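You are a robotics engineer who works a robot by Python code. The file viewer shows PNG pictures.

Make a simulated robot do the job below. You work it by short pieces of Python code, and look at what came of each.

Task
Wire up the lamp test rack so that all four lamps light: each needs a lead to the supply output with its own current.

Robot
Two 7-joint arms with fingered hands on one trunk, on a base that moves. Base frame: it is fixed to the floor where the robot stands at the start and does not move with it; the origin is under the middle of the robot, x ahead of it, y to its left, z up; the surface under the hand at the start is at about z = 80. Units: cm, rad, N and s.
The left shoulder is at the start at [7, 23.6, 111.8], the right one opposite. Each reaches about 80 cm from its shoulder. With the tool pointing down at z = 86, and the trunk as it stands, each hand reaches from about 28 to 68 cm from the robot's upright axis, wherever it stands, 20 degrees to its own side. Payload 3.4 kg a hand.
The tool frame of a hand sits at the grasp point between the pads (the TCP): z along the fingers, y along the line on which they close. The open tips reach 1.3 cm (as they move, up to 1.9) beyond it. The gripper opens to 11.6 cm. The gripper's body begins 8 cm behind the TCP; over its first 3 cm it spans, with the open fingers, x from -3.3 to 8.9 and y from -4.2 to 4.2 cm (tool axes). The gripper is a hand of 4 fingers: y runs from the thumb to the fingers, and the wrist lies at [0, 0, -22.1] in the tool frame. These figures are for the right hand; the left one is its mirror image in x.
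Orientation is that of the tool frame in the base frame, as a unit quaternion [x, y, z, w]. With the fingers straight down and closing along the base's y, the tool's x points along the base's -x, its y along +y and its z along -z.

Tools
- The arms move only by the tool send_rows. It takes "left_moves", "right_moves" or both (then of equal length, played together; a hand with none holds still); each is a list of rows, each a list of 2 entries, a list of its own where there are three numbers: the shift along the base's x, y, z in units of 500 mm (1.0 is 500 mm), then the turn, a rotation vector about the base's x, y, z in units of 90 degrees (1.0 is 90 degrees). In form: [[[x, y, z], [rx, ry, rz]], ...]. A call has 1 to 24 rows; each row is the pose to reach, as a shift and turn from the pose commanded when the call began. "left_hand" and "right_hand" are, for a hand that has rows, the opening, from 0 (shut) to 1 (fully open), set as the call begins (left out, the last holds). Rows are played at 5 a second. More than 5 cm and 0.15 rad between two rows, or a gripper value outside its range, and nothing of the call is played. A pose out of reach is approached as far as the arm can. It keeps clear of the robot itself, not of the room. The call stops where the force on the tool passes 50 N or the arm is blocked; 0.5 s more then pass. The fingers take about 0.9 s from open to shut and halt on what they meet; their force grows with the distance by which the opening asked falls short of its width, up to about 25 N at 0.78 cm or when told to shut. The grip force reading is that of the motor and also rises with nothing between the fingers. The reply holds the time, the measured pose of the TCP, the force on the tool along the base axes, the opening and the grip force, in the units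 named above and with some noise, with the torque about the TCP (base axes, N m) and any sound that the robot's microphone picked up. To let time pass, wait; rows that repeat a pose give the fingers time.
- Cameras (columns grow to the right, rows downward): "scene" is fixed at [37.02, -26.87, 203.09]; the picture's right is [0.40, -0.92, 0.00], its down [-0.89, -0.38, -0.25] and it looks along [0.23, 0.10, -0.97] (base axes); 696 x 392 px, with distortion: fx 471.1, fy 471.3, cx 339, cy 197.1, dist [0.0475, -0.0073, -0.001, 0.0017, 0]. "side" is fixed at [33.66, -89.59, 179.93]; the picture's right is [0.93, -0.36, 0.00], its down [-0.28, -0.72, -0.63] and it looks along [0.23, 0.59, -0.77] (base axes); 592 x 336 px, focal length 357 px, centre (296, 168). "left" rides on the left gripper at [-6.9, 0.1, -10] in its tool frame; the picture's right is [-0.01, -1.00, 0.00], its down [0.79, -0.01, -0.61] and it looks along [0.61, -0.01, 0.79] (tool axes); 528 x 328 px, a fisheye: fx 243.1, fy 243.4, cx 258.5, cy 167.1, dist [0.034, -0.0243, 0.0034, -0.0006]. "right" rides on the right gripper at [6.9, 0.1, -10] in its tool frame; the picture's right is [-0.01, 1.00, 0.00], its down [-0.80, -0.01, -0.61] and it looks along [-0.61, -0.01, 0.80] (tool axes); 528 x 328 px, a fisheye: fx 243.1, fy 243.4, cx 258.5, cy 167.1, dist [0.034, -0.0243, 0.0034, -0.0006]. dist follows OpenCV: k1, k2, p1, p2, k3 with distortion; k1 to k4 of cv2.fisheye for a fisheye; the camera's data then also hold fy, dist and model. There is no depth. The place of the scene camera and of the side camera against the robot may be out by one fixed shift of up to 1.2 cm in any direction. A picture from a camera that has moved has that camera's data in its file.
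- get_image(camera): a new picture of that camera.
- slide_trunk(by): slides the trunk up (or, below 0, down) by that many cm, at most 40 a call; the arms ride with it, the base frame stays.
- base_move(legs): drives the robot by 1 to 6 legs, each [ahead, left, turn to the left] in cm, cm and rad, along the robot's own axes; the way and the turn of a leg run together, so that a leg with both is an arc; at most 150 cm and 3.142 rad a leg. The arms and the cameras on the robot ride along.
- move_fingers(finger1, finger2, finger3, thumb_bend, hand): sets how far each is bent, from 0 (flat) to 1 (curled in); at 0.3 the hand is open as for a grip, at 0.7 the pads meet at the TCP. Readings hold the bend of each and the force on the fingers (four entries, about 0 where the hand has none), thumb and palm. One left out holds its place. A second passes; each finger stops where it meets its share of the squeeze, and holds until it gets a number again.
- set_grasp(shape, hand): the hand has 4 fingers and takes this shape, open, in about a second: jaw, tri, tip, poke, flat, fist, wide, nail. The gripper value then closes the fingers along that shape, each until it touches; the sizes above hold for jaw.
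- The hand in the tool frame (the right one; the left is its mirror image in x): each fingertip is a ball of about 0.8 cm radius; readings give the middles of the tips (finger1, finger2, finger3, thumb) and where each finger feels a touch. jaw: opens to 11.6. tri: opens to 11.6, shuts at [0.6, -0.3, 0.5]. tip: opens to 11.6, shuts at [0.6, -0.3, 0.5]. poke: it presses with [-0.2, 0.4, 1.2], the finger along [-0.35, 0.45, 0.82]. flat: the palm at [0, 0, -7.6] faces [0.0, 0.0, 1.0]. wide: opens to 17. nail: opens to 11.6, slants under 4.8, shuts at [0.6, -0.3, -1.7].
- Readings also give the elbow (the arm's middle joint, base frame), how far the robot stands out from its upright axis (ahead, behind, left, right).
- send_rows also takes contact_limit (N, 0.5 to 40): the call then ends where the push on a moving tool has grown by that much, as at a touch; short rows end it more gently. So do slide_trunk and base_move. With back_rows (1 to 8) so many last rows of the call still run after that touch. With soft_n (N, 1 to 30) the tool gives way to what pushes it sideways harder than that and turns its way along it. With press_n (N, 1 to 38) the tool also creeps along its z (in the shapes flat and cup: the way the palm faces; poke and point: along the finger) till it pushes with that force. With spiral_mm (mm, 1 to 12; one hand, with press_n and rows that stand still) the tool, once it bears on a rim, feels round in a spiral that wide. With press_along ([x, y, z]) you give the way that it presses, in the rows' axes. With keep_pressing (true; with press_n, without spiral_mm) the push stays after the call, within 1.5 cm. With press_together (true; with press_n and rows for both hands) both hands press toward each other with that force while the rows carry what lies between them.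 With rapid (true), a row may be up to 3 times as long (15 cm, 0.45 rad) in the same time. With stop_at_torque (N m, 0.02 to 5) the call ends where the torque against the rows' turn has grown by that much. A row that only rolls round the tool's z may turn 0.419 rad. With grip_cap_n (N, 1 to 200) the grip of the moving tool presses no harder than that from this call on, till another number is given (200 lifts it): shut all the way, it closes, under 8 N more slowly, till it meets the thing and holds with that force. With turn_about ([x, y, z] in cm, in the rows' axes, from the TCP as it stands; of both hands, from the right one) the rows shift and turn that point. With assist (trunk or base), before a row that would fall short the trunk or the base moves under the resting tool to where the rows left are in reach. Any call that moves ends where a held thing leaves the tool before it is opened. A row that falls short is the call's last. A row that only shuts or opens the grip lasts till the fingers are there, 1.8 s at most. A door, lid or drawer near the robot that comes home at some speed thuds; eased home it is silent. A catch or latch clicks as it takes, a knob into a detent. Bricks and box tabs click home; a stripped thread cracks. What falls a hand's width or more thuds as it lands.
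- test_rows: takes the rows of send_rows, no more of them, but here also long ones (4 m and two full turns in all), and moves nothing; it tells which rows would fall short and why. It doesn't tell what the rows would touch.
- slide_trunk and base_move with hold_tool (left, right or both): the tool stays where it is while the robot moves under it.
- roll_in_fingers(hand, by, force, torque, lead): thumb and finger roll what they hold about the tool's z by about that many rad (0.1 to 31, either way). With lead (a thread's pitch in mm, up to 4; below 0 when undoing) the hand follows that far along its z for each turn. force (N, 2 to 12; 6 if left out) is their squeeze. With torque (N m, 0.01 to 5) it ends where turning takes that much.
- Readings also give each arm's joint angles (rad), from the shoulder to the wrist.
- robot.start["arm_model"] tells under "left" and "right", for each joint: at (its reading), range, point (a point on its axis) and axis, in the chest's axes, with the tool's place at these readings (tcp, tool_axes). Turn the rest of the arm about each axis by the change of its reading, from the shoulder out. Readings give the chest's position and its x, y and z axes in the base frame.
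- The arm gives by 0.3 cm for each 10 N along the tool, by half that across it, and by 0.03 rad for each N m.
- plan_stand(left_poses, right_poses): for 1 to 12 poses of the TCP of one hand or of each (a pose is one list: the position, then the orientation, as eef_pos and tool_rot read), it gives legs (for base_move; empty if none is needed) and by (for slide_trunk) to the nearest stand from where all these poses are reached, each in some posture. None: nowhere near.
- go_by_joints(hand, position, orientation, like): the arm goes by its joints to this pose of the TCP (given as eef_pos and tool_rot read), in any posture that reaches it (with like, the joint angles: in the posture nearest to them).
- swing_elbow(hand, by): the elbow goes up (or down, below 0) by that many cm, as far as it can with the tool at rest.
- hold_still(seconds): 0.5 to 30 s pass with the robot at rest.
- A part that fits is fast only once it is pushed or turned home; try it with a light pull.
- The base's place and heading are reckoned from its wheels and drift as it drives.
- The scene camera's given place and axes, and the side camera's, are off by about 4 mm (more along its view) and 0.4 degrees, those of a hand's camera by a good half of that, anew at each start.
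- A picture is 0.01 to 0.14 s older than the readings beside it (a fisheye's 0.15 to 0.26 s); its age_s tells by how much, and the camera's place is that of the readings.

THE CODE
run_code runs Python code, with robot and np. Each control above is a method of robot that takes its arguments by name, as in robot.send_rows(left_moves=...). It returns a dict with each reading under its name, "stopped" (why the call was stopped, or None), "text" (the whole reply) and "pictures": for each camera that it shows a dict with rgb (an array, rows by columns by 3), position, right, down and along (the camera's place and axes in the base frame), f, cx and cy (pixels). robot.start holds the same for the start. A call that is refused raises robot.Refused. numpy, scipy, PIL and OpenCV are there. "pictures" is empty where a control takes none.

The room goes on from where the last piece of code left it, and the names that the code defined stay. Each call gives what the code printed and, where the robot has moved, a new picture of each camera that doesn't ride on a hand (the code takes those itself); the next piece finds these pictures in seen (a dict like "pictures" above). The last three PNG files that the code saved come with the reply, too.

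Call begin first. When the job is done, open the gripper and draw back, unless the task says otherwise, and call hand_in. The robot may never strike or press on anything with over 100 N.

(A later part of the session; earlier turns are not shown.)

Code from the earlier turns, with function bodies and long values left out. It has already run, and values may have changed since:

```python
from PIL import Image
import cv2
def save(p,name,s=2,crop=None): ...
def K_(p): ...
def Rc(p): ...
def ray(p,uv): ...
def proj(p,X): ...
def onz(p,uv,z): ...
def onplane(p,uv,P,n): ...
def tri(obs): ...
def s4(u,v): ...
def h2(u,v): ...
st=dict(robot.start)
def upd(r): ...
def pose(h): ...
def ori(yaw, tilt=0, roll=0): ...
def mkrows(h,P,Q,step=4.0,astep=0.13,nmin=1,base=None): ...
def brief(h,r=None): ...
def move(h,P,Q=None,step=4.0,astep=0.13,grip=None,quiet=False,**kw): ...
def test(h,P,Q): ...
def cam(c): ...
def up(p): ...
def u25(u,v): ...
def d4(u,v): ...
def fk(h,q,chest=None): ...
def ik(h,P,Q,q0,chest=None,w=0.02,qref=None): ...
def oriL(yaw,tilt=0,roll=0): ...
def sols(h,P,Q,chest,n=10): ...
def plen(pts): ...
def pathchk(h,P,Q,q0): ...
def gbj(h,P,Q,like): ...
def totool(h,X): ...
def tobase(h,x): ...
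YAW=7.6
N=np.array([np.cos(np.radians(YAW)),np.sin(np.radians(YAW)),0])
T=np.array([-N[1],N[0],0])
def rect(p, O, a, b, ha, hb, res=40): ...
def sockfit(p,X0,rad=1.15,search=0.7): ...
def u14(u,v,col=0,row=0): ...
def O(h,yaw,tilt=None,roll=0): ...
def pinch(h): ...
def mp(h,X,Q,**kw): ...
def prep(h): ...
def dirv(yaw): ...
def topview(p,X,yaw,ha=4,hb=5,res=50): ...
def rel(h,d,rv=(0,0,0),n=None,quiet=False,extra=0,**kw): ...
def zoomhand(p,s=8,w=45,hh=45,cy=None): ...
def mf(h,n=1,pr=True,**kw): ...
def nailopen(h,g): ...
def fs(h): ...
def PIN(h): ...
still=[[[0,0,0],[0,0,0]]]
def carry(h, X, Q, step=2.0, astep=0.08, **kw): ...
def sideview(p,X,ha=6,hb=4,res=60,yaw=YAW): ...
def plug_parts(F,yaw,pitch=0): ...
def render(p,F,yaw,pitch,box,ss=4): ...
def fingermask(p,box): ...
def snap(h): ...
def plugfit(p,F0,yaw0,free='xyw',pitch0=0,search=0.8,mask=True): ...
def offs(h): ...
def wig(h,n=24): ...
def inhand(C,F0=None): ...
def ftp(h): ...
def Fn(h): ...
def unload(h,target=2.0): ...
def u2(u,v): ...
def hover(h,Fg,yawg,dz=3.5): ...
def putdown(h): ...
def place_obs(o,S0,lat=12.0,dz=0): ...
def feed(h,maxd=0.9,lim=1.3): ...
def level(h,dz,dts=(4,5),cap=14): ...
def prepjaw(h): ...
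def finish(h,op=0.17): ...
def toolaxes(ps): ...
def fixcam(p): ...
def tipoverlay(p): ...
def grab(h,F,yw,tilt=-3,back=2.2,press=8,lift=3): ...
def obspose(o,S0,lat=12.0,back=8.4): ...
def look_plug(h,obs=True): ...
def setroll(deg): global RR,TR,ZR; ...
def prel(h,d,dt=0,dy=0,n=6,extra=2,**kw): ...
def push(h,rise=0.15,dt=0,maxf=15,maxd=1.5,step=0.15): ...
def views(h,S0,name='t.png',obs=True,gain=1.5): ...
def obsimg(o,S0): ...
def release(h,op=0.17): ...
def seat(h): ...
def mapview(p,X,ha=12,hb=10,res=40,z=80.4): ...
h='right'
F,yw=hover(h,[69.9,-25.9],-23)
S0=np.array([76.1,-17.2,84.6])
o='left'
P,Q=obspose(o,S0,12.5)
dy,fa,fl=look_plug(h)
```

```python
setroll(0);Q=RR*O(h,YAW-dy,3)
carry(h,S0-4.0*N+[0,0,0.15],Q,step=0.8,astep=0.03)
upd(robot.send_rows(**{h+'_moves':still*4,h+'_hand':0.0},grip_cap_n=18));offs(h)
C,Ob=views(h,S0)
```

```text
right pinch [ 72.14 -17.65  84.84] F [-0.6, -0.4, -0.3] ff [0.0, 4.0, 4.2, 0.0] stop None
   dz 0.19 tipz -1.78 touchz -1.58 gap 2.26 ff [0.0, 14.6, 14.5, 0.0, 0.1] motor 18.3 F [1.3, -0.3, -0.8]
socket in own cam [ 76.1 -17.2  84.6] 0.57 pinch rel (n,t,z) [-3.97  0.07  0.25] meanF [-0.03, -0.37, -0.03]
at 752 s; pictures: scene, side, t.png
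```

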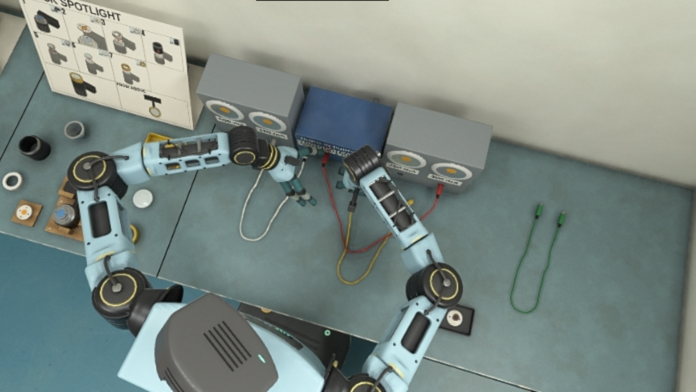

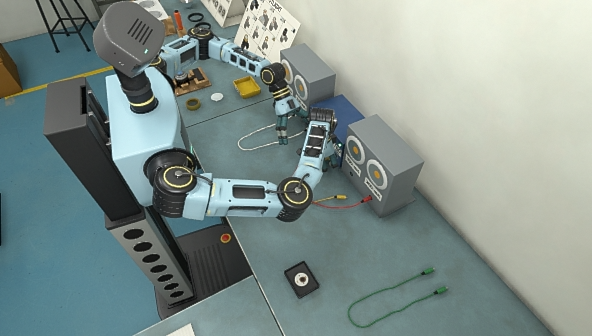

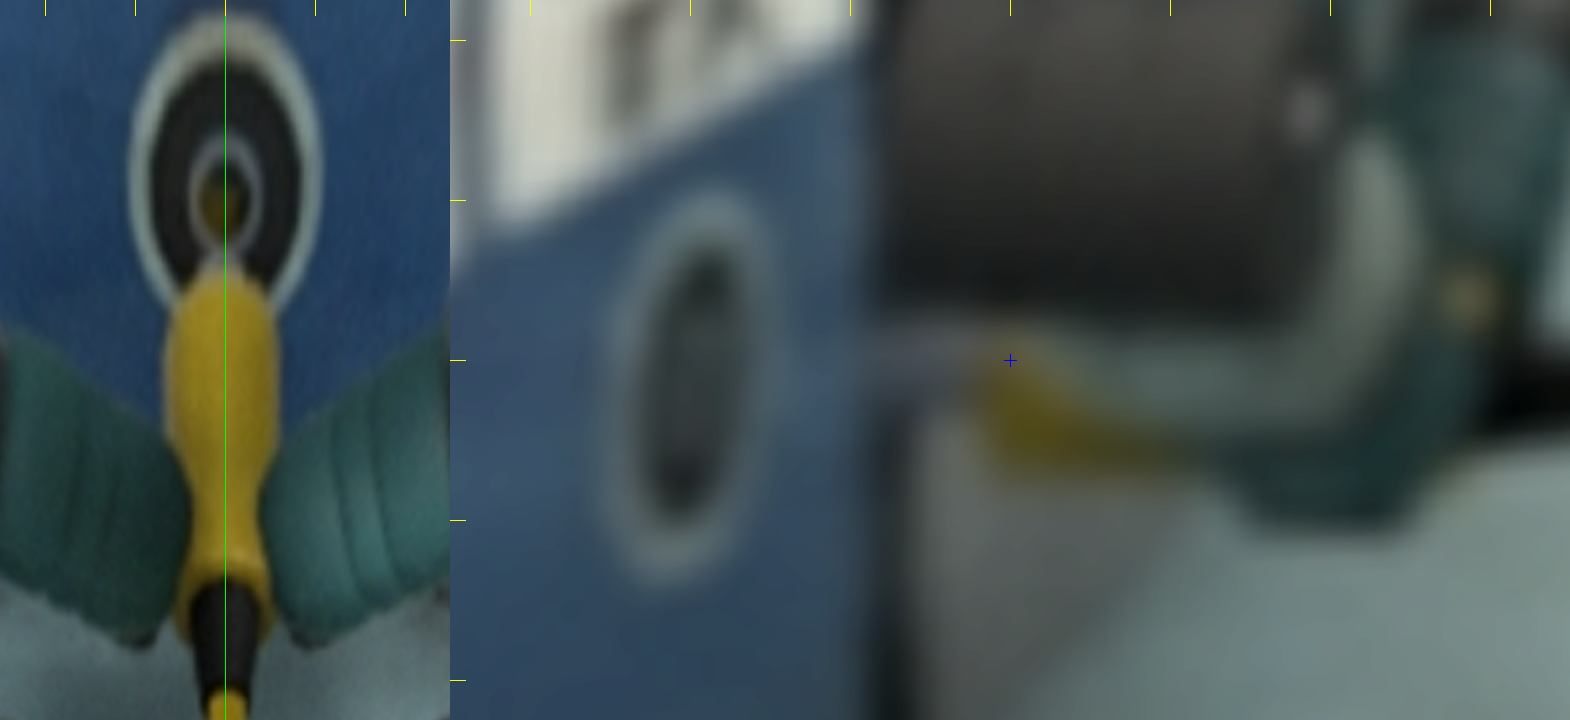

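```python
prel(h,-0.11*ZR-0.03*TR+0.55*N,n=4)
C,Ob=views(h,S0,name='t0.png')
feed(h)
C,Ob=views(h,S0)
```

```text
right pinch [ 72.79 -17.67  84.76] F(n,t,z) [-0.21 -0.07 -0.2 ] ff [0.0, 14.7, 14.4, 0.1] stop None None
socket in own cam [ 76.1 -17.2  84.6] 0.61 pinch rel (n,t,z) [-3.34 -0.01  0.15] meanF [0.3, 0.08, 0.15]
fed 0.9 [-0.1, -0.4, -0.2, 0.1, 0.1, 0.0, -0.3, -0.1, -0.2]
   F [-0.18 -0.15 -0.33] M about pinch (Ncm) [ 0.59 -1.39 -1.74] tilt 3.0
socket in own cam [ 76.12 -17.33  84.59] 0.12 pinch rel (n,t,z) [-2.48 -0.13  0.1 ] meanF [-0.28, -0.04, -0.44]
at 765 s; pictures: scene, side, t0.png, t.png
```

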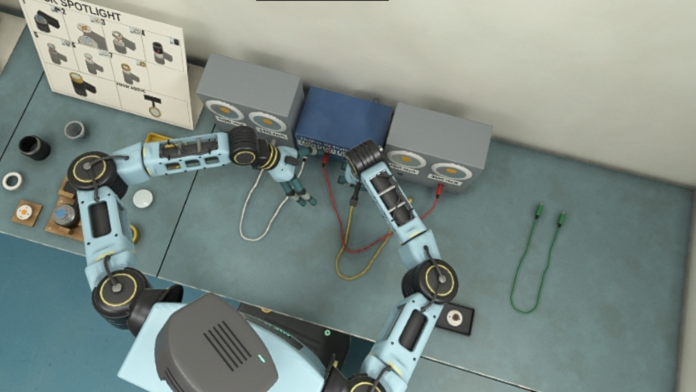

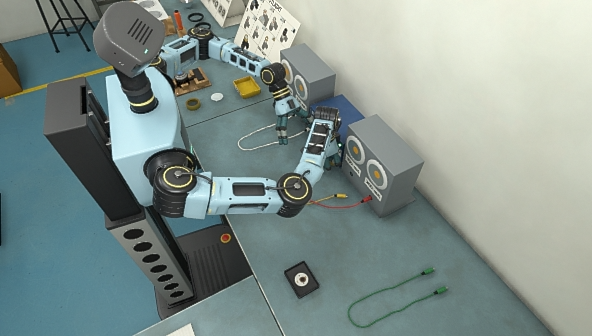

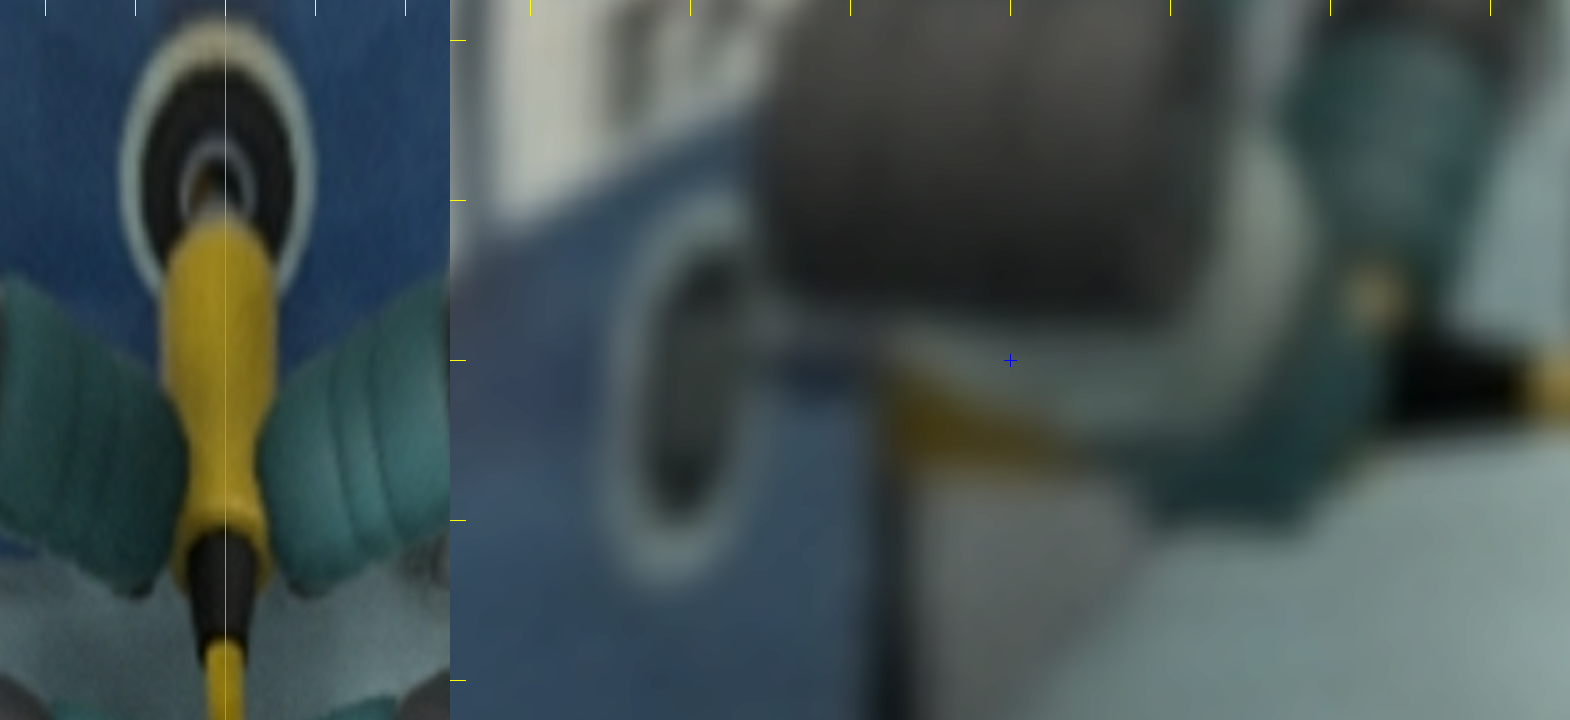

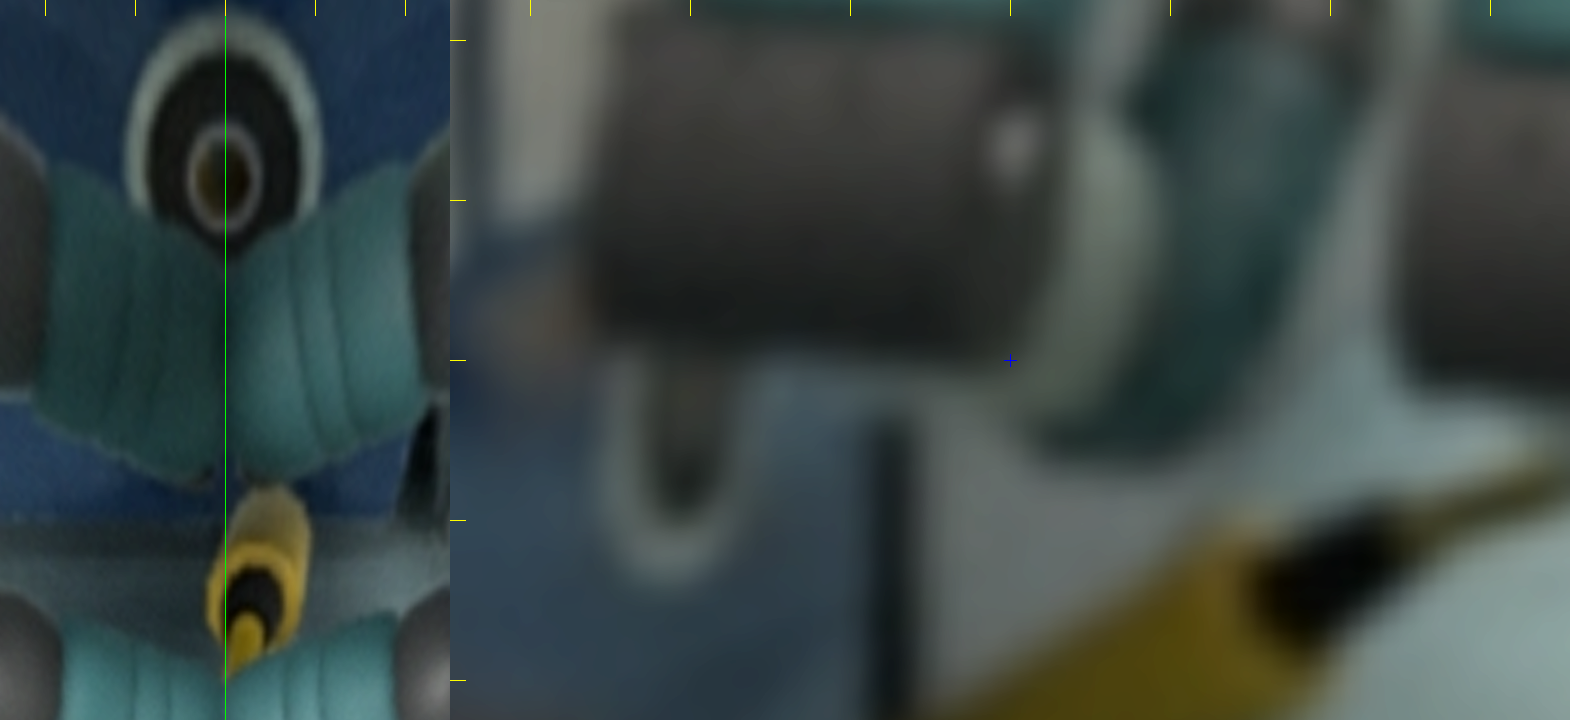

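```python
print(st[h+'_finger forces'],st[h+'_fingertips'],st[h+'_touch'])
Ob=cam(o);a=sideview(Ob,S0-4*N-[0,0,1],7,5,60)
rel(h,-5*N,n=6)
C=snap(h);Ob=cam(o);b=sideview(Ob,S0-9*N-[0,0,1],7,5,60)
Image.fromarray(np.hstack([a,b])).save('t0.png')
Image.fromarray(cv2.resize(up(C),(1320,820),interpolation=cv2.INTER_CUBIC)).save('t.png')
```

```text
[0.0, 0.0, 0.0, 0.0, 0.1, 0.1] [[1.9, 0.59, -1.65], [-1.86, 0.63, -2.08], [-1.95, -0.48, -2.12], [1.89, -0.53, -1.87]] [None, [-1.94, 0.62, -1.69], [-1.81, -0.66, -1.61], None]
right pinch [ 68.73 -18.15  84.85] F [0.4, 0.1, 0.1] ff [0.0, 0.1, 0.0, 0.1, 0.0, 0.0] stop None
at 767 s; pictures: scene, side, t0.png, t.png
```

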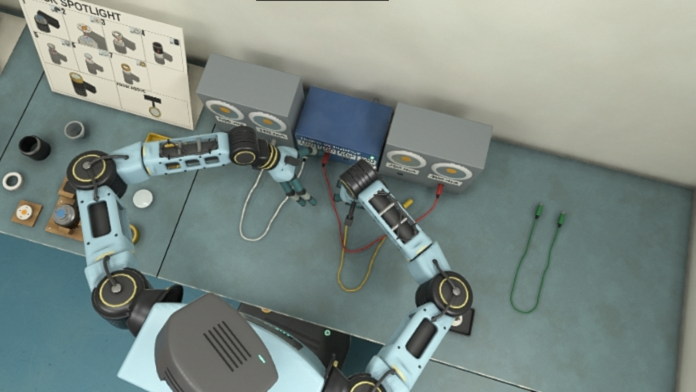

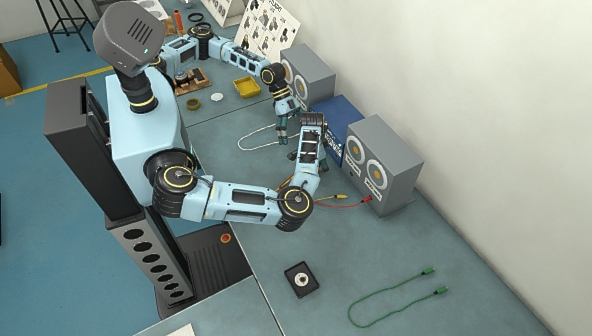

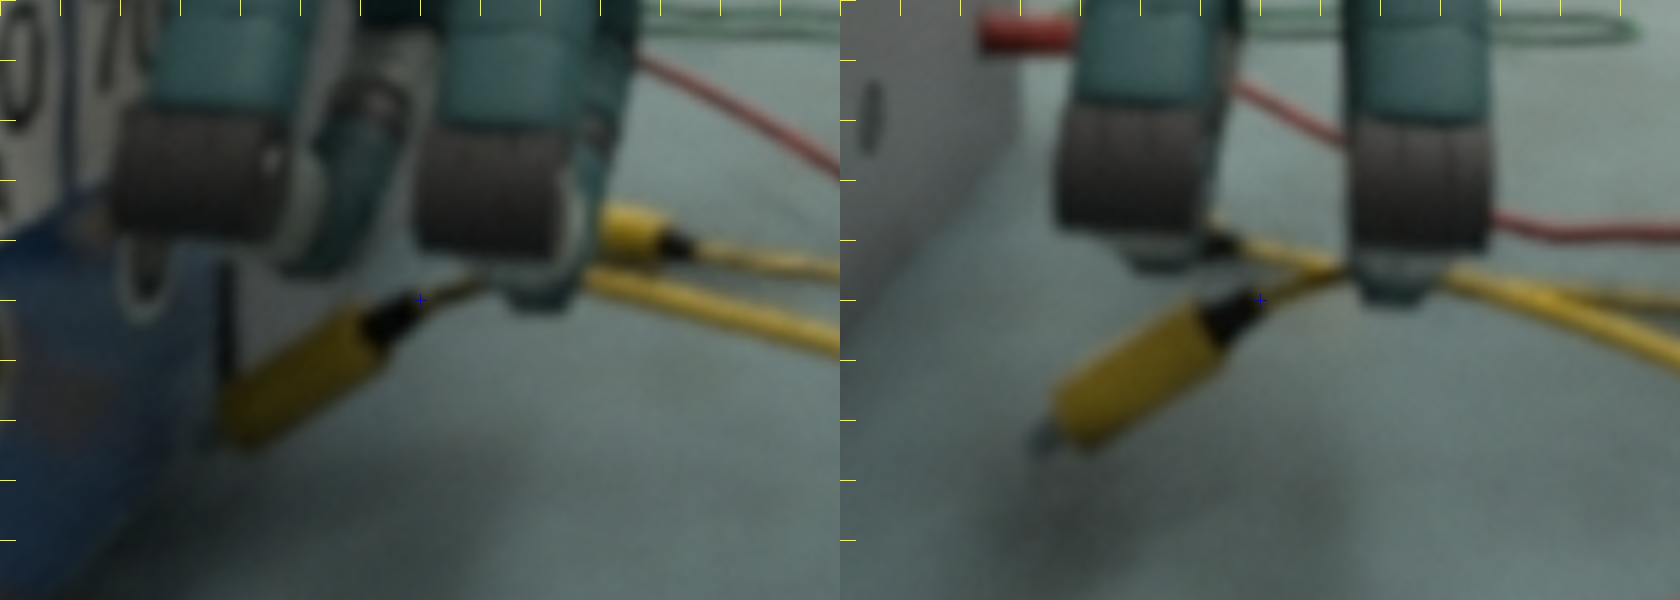

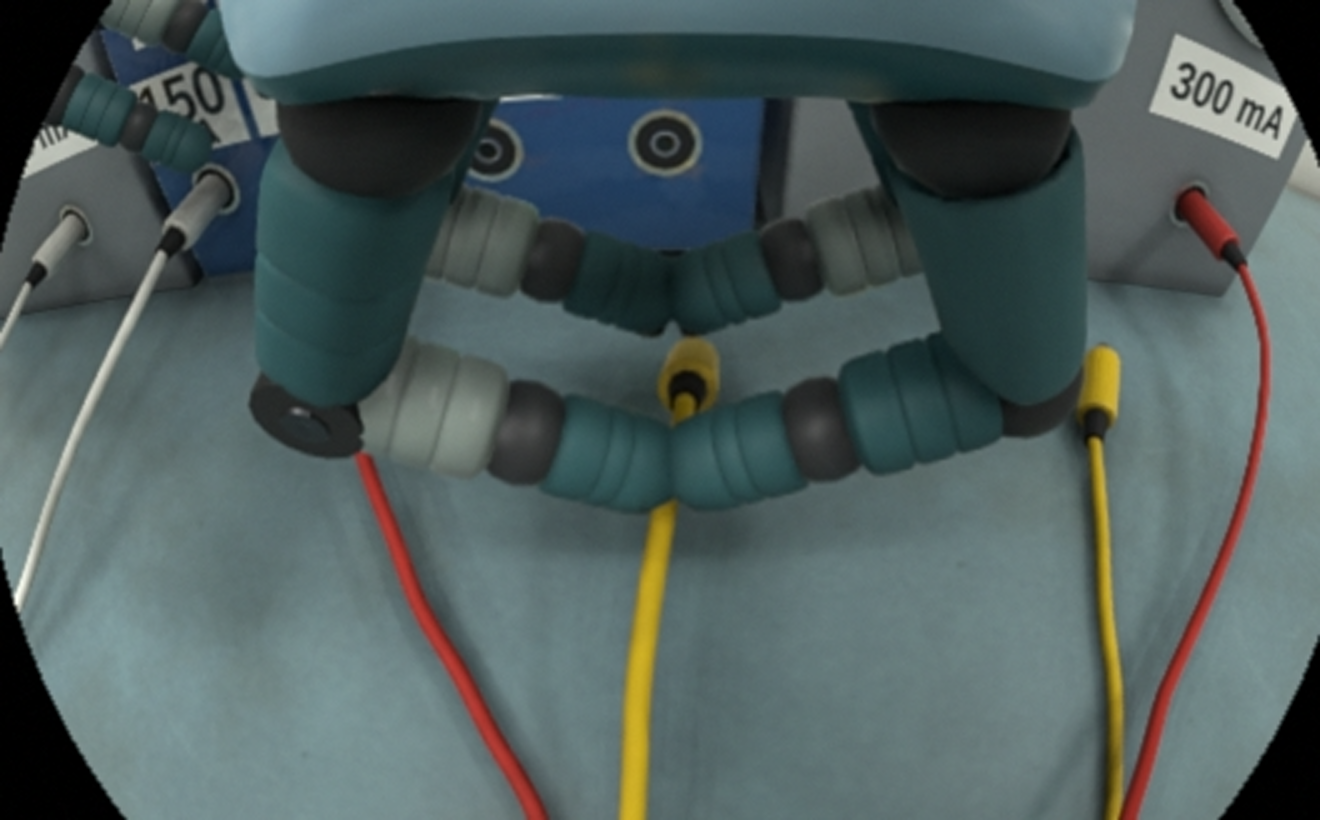

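```python
rel(h,-1.5*N+[0,0,-3.3],n=6)
rel(h,[0,0,-0.8],n=6,contact_limit=2.0)
upd(robot.send_rows(**{h+'_moves':still*4,h+'_hand':0.2},grip_cap_n=5))
X=pinch(h);rel(h,[0,0,3],n=3)
upd(robot.send_rows(right_moves=still*1,grip_cap_n=200));nailopen(h,0.2);upd(robot.send_rows(right_moves=still*1,grip_cap_n=5))
F,yw=hover(h,(X+2.0*N)[:2],YAW-3)
```

```text
right pinch [ 67.28 -18.39  81.71] F [1.3, 0.4, 4.5] ff [0.0, 0.0, 0.0, 0.0, 0.0, 0.0] stop None
right pinch [ 67.19 -18.39  81.69] F [0.5, -0.6, 1.9] ff [0.0, 0.0, 5.0, 0.1, 0.0, 0.0] stop stopped in row 4 (right hand): the force on the tool changed by as much as was asked; the commanded pose now lies on the row's line, as far along as the tool got
right pinch [ 67.3  -18.66  84.66] F [-0.7, 0.3, -1.1] ff [0.1, 0.0, 0.1, 0.1, 0.0, 0.0] stop None
[[1.93, 2.02, -1.68], [-1.88, 1.91, -1.74], [-1.9, -1.97, -1.74], [1.84, -1.99, -1.75]] [0.67, 0.67, 0.67, 0.48]
plug face [ 69.35 -18.54  80.6 ] yaw 8.1 cost 740 joints [1.173, 0.41, -1.337, 1.539, 1.206, -1.621, -0.569] stop None
at 779 s; pictures: scene, side, t.png
```

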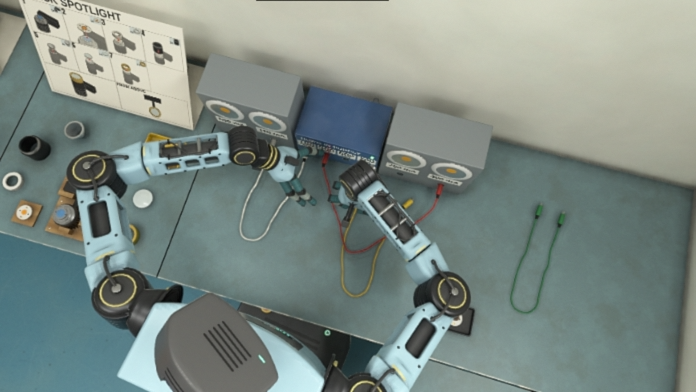

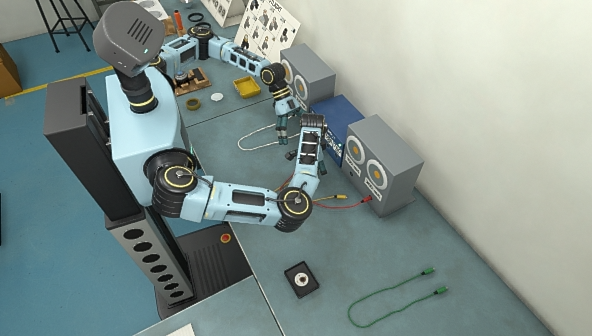

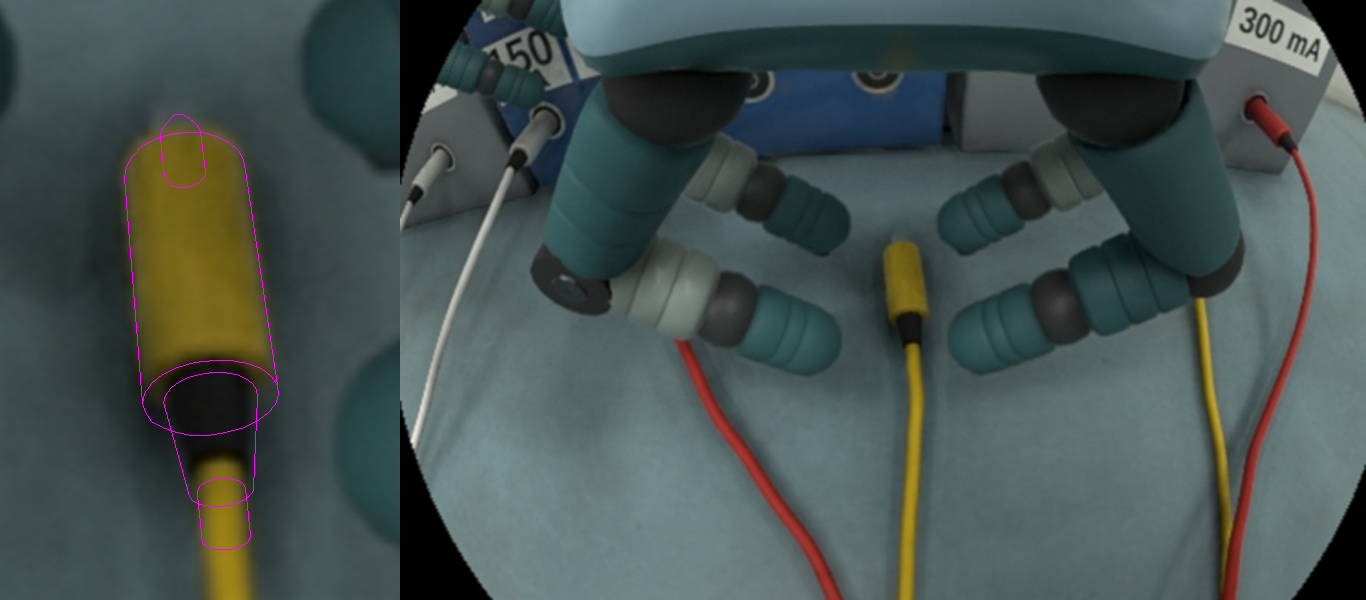

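```python
grab(h,F,9.5,-3,lift=2.5)
for i in range(3):
    upd(robot.hold_still(seconds=0.5));offs(h)
```

```text
touch z 80.89 [0.0, 1.2, 1.4, 0.0, 0.1, 0.0] axial err 0.16 lat err 0.1 yaw err -1.5
touch z 80.84 [0.1, 0.0, 1.0, 0.0, 0.1, 0.0] axial err -0.12 lat err -0.1 yaw err -0.4
[0.0, 4.7, 3.5, 0.0, 0.1, 0.0]
   dz 0.42 tipz -1.9 touchz -1.48 gap 2.47 ff [3.3, 5.4, 5.2, 0.1, 0.1] motor 4.7 F [-0.5, -0.3, 7.0]
   dz 0.02 tipz -1.78 touchz -1.76 gap 2.49 ff [0.0, 2.8, 2.8, 0.1, 0.0] motor 5.7 F [0.5, -0.8, -0.1]
   dz 0.03 tipz -1.78 touchz -1.75 gap 2.49 ff [0.1, 2.8, 2.8, 0.0, 0.0] motor 5.2 F [0.5, -0.3, 0.2]
   dz -0.02 tipz -1.78 touchz -1.79 gap 2.49 ff [0.0, 2.8, 2.8, 0.0, 0.0] motor 5.0 F [0.5, 0.8, -0.4]
   dz 0.01 tipz -1.78 touchz -1.77 gap 2.49 ff [0.0, 2.8, 2.7, 0.0, 0.0] motor 4.9 F [1.0, 0.3, -0.4]
at 796 s; pictures: scene, side, t0.png
```

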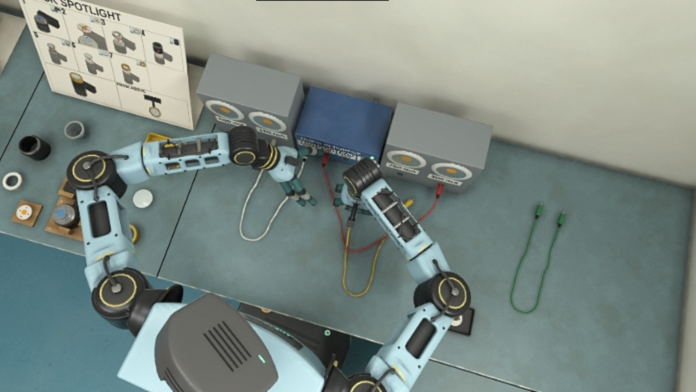

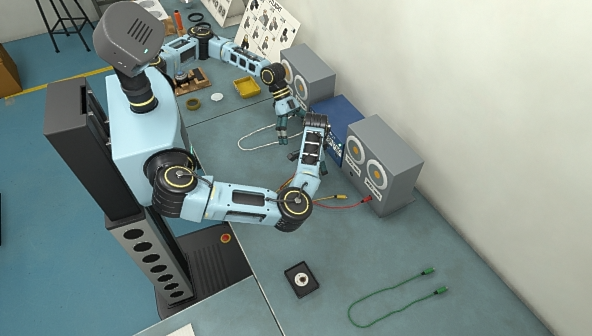

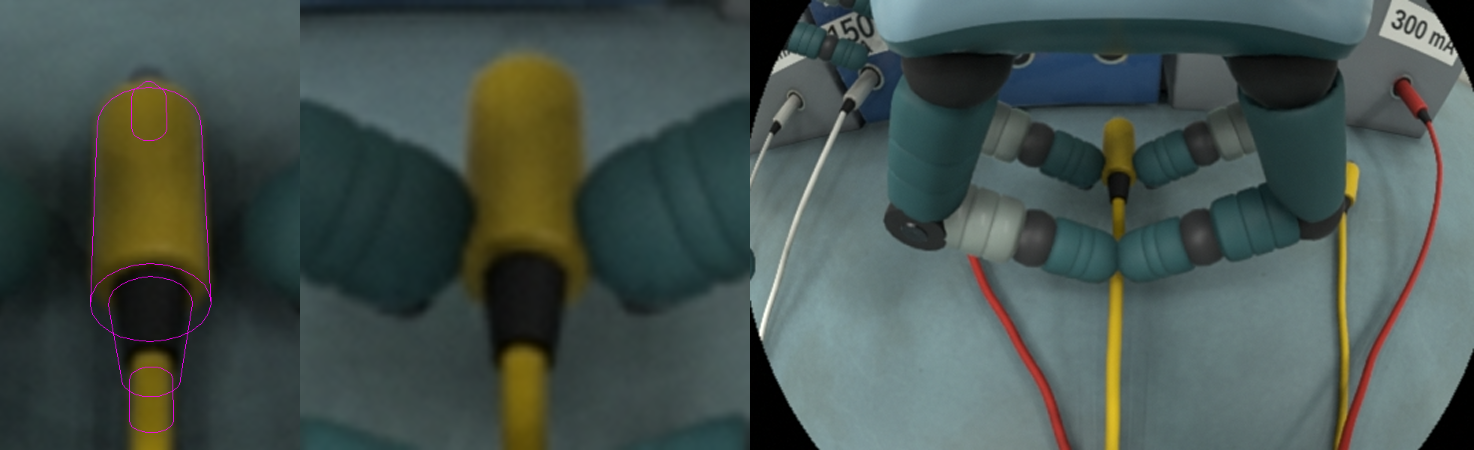

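```python
carry(h,S0-6*N+[0,0,0.1],O(h,YAW,0),step=1.0,astep=0.04)
dy,fa,fl=look_plug(h)
import shutil;shutil.copy('t.png','t0.png')
carry(h,S0-3.7*N-0.05*T+[0,0,0.05],O(h,YAW-dy,3),step=0.8,astep=0.03);offs(h)
C,Ob=views(h,S0)
```

```text
right pinch [ 70.13 -17.87  84.87] F [0.7, 0.8, -0.1] ff [0.1, 2.7, 2.8, 0.0] stop None
own fit: face rel pinch (n,t,z) [ 2.16 -0.05 -0.1 ] yaw in hand -0.7 582
right pinch [ 72.3  -17.91  84.53] F [-0.2, -0.7, -0.1] ff [0.0, 2.8, 2.7, 0.1] stop None
   dz -0.03 tipz -1.78 touchz -1.81 gap 2.49 ff [0.0, 2.8, 2.7, 0.1, 0.0] motor 4.6 F [-0.2, -0.7, -0.1]
socket in own cam [ 76.1 -17.2  84.6] 0.63 pinch rel (n,t,z) [-3.84 -0.16 -0.04] meanF [0.13, -0.15, -0.29]
at 800 s; pictures: scene, side, t0.png, t.png
```

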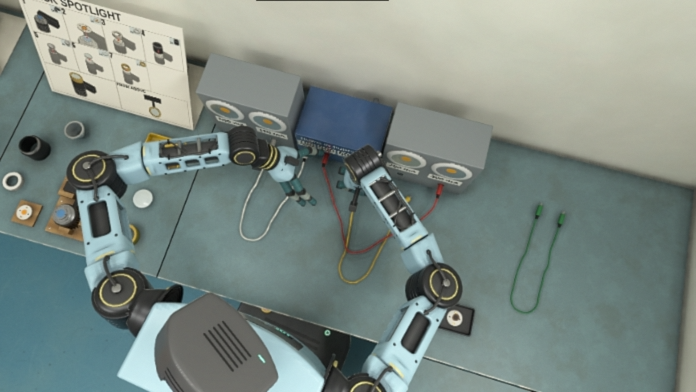

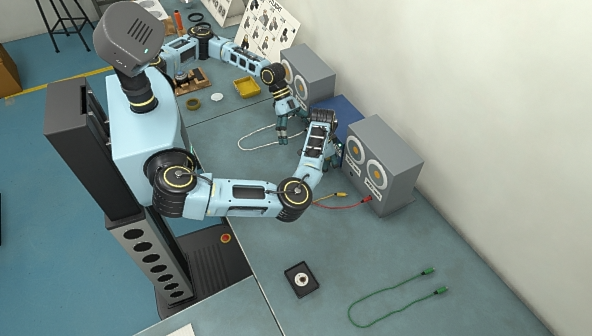

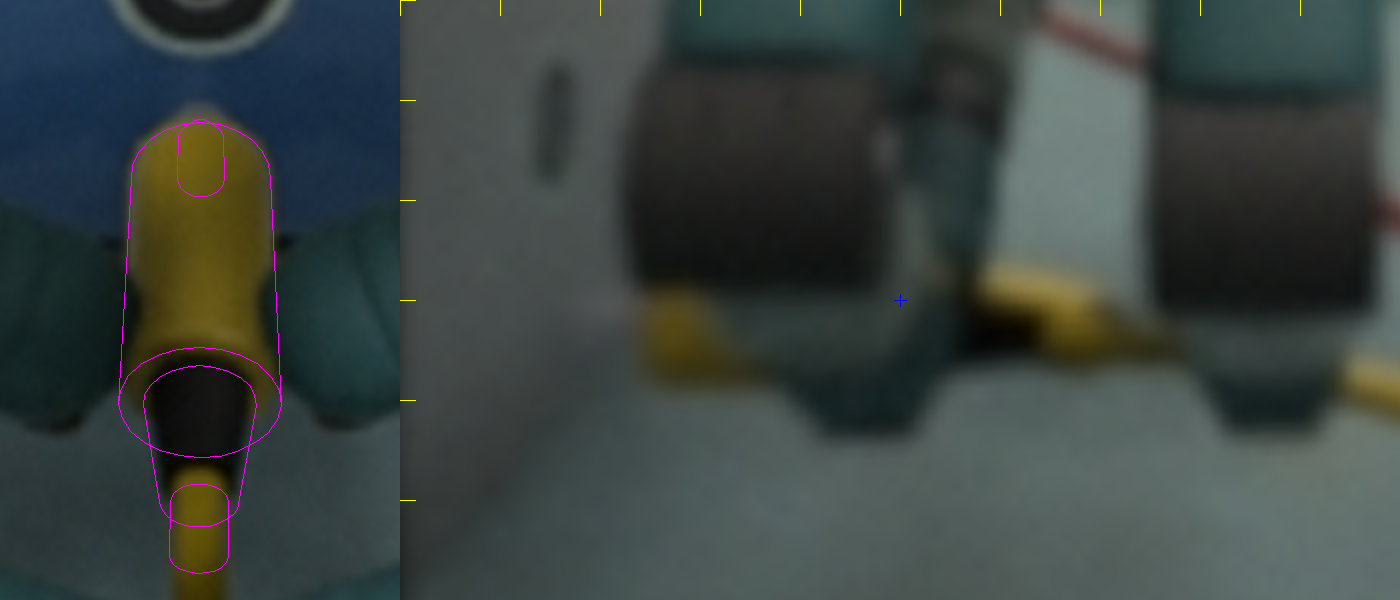

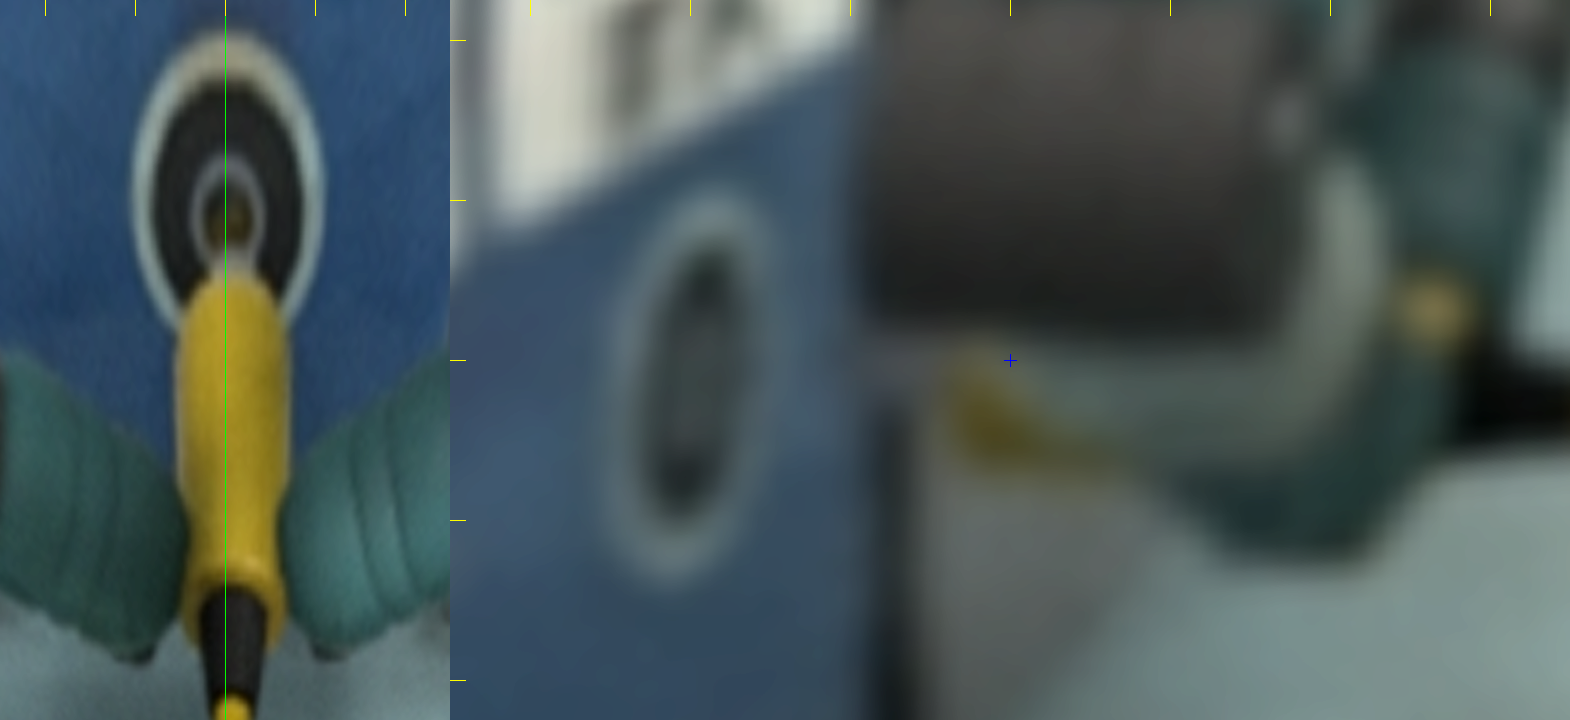

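```python
prel(h,-0.08*ZR+0.05*TR+0.55*N,n=4)
feed(h,maxd=0.6,lim=0.8);offs(h)
C,Ob=views(h,S0)
```

```text
right pinch [ 72.83 -17.52  84.33] F(n,t,z) [ 0.1  -0.01 -0.1 ] ff [0.0, 2.8, 2.7, 0.0] stop None None
fed 0.4 [-0.0, -0.1, -0.7, -1.2]
   F [-1.19  0.06 -0.49] M about pinch (Ncm) [-2.39 -2.38 -3.13] tilt 3.1
   dz 0.05 tipz -1.78 touchz -1.73 gap 2.49 ff [0.1, 3.0, 2.6, 0.1, 0.1] motor 5.0 F [-1.5, -0.6, 0.2]
socket in own cam [ 76.1 -17.2  84.6] 0.63 pinch rel (n,t,z) [-2.88  0.11 -0.15] meanF [-0.9, 0.24, 0.0]
at 806 s; pictures: scene, side, t.png
```

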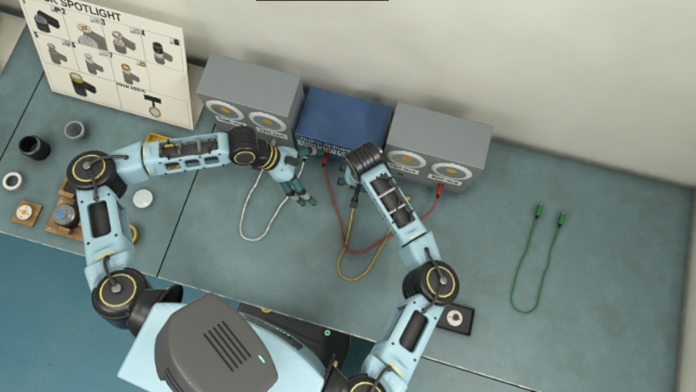

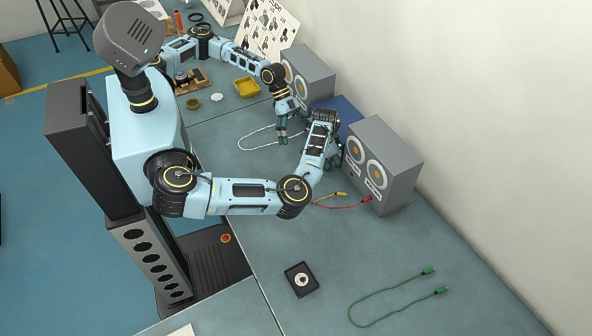

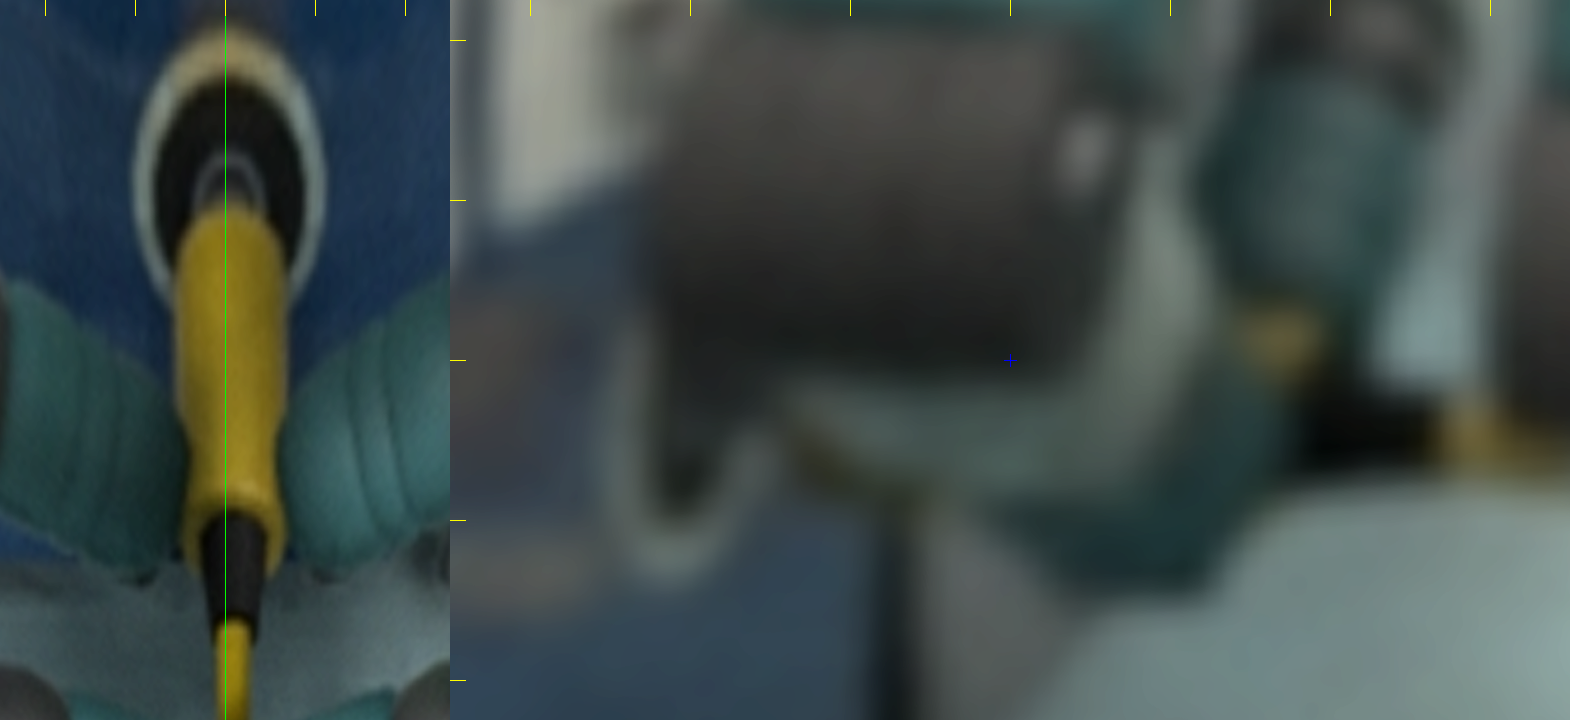

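```python
prel(h,0.1*ZR,n=2,extra=1)
upd(robot.send_rows(**{h+'_moves':still*3,h+'_hand':0.0},grip_cap_n=16));offs(h)
ok=push(h,rise=0.09,dt=0)
if ok: seat(h)
offs(h)
C,Ob=views(h,S0)
```

```text
right pinch [ 73.19 -17.66  84.62] F(n,t,z) [-1.61  0.01  0.4 ] ff [0.1, 3.1, 2.6, 0.0] stop None None
   dz 0.07 tipz -1.88 touchz -1.8 gap 2.23 ff [0.2, 11.5, 11.3, 0.0, 0.0] motor 16.1 F [-1.0, -0.5, -0.5]
0.15 F [-3.06  0.25 -0.4 ] Mt 4.4 Mz 0.5 ff [11.7, 11.5] motor 15.8 None None
0.3 F [-4.21  0.18 -0.45] Mt -0.2 Mz 2.6 ff [11.6, 11.7] motor 16.0 None None
0.45 F [-6.5   0.24  0.07] Mt -0.7 Mz -0.6 ff [11.8, 11.6] motor 16.1 None None
0.6 F [-9.36  0.28 -0.24] Mt 2.8 Mz 0.3 ff [12.1, 11.8] motor 15.8 None None
0.75 F [-10.61  -0.54  -0.1 ] Mt 1.2 Mz 1.7 ff [12.2, 12.1] motor 16.4 None None
0.9 F [-9.34 -0.5  -0.11] Mt 4.0 Mz -2.3 ff [12.0, 12.0] motor 15.2 snap None
right pinch [ 74.14 -17.58  84.62] F(n,t,z) [-9.33 -0.37 -1.3 ] ff [0.0, 12.2, 11.9, 0.1] stop None None
right pinch [ 74.18 -17.54  84.59] F(n,t,z) [-13.16   0.44   0.9 ] ff [0.0, 12.3, 12.2, 0.1] stop None None
right pinch [ 74.18 -17.35  84.62] F(n,t,z) [-13.85   0.54  -0.3 ] ff [0.1, 11.7, 11.8, 0.0] stop None None
right pinch [ 74.2  -17.36  84.59] F(n,t,z) [-15.79   0.39   0.4 ] ff [0.0, 12.6, 12.1, 0.0] stop None None
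   F [-16.61   0.22   0.47] M about pinch (Ncm) [ 1.18  7.37 -0.8 ] tilt 3.3
right pinch [ 74.15 -17.36  84.59] F(n,t,z) [-8.7  -0.15  1.5 ] ff [0.0, 12.4, 12.3, 0.0] stop None None
right pinch [ 74.08 -17.46  84.7 ] F(n,t,z) [-4.7   1.84  0.4 ] ff [0.1, 13.1, 11.6, 0.0] stop None None
right pinch [ 74.09 -17.43  84.65] F(n,t,z) [3.01 1.41 1.5 ] ff [0.1, 12.8, 11.5, 0.0] stop None None
   F [2.6  1.01 1.02] M about pinch (Ncm) [-0.74  0.39  2.26] tilt 3.2
   dz 0.15 tipz -1.88 touchz -1.73 gap 2.23 ff [0.1, 12.8, 11.5, 0.0, 0.0] motor 15.8 F [2.8, 1.8, 1.5]
socket in own cam [ 76.1 -17.2  84.6] 0.39 pinch rel (n,t,z) [-2.03  0.02  0.05] meanF [2.9, 1.63, 0.96]
at 820 s; pictures: scene, side, t.png
```

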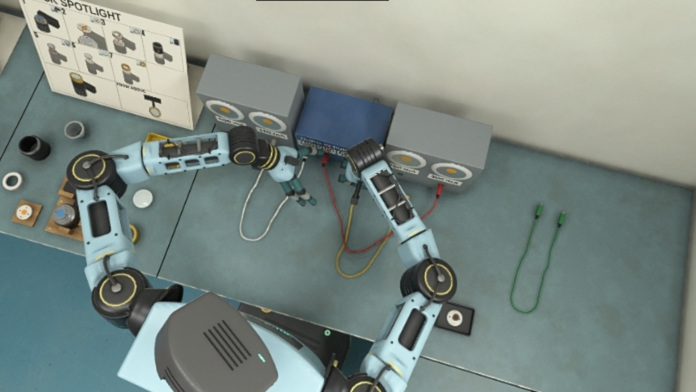

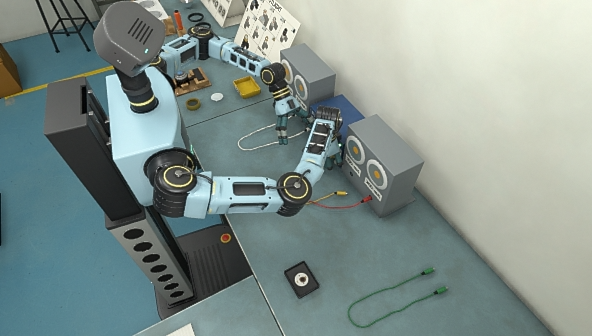

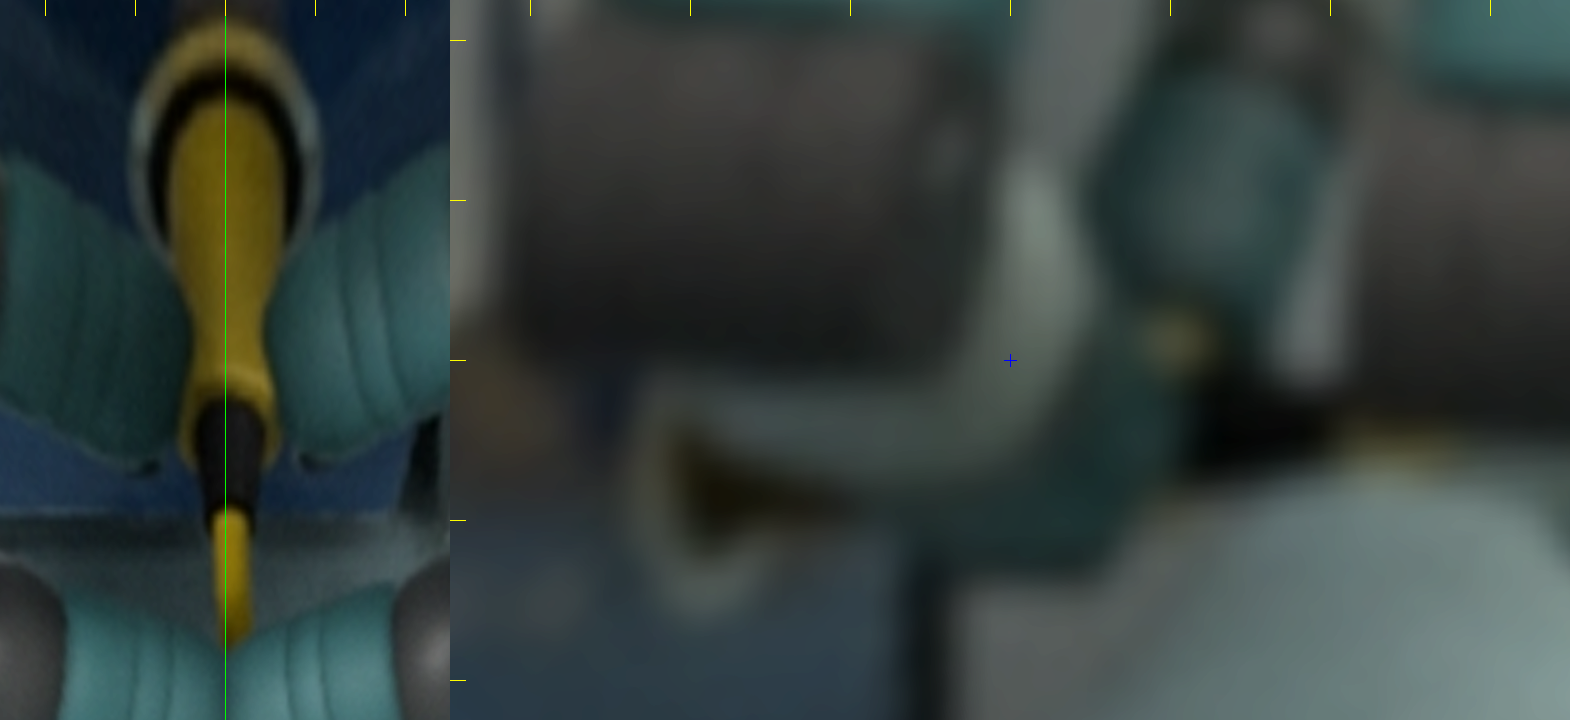

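```python
prel(h,0.05*N-0.05*TR,n=1)
release(h,0.16)
upd(robot.send_rows(right_moves=still*1,grip_cap_n=200));nailopen(h,0.2);upd(robot.send_rows(right_moves=still*1,grip_cap_n=5))
mp(h,[67,-28,92],O(h,0,0),quiet=True)
C=snap(h)
Image.fromarray(mapview(C,[67,-28],14,12,30,80.5)).save('t.png')
Image.fromarray(cv2.resize(up(C),(1320,820),interpolation=cv2.INTER_CUBIC)).save('t0.png')
```

```text
right pinch [ 74.1  -17.49  84.69] F(n,t,z) [ 1.15  2.57 -1.2 ] ff [0.1, 12.8, 10.5, 0.1] stop None None
open [0.1, 0.0, 0.0, 0.0, 0.0, 0.0] [0.1, 1.4, 1.0]
right pinch [ 69.29 -18.27  89.13] F [1.1, -0.6, -0.1] ff [0.0, 0.0, 0.0, 0.0, 0.0, 0.0] stop None
[[1.88, 1.9, -1.78], [-1.89, 1.99, -1.65], [-1.91, -1.9, -1.77], [1.88, -1.95, -1.77]] [0.67, 0.67, 0.67, 0.48]
at 831 s; pictures: scene, side, t.png, t0.png
```

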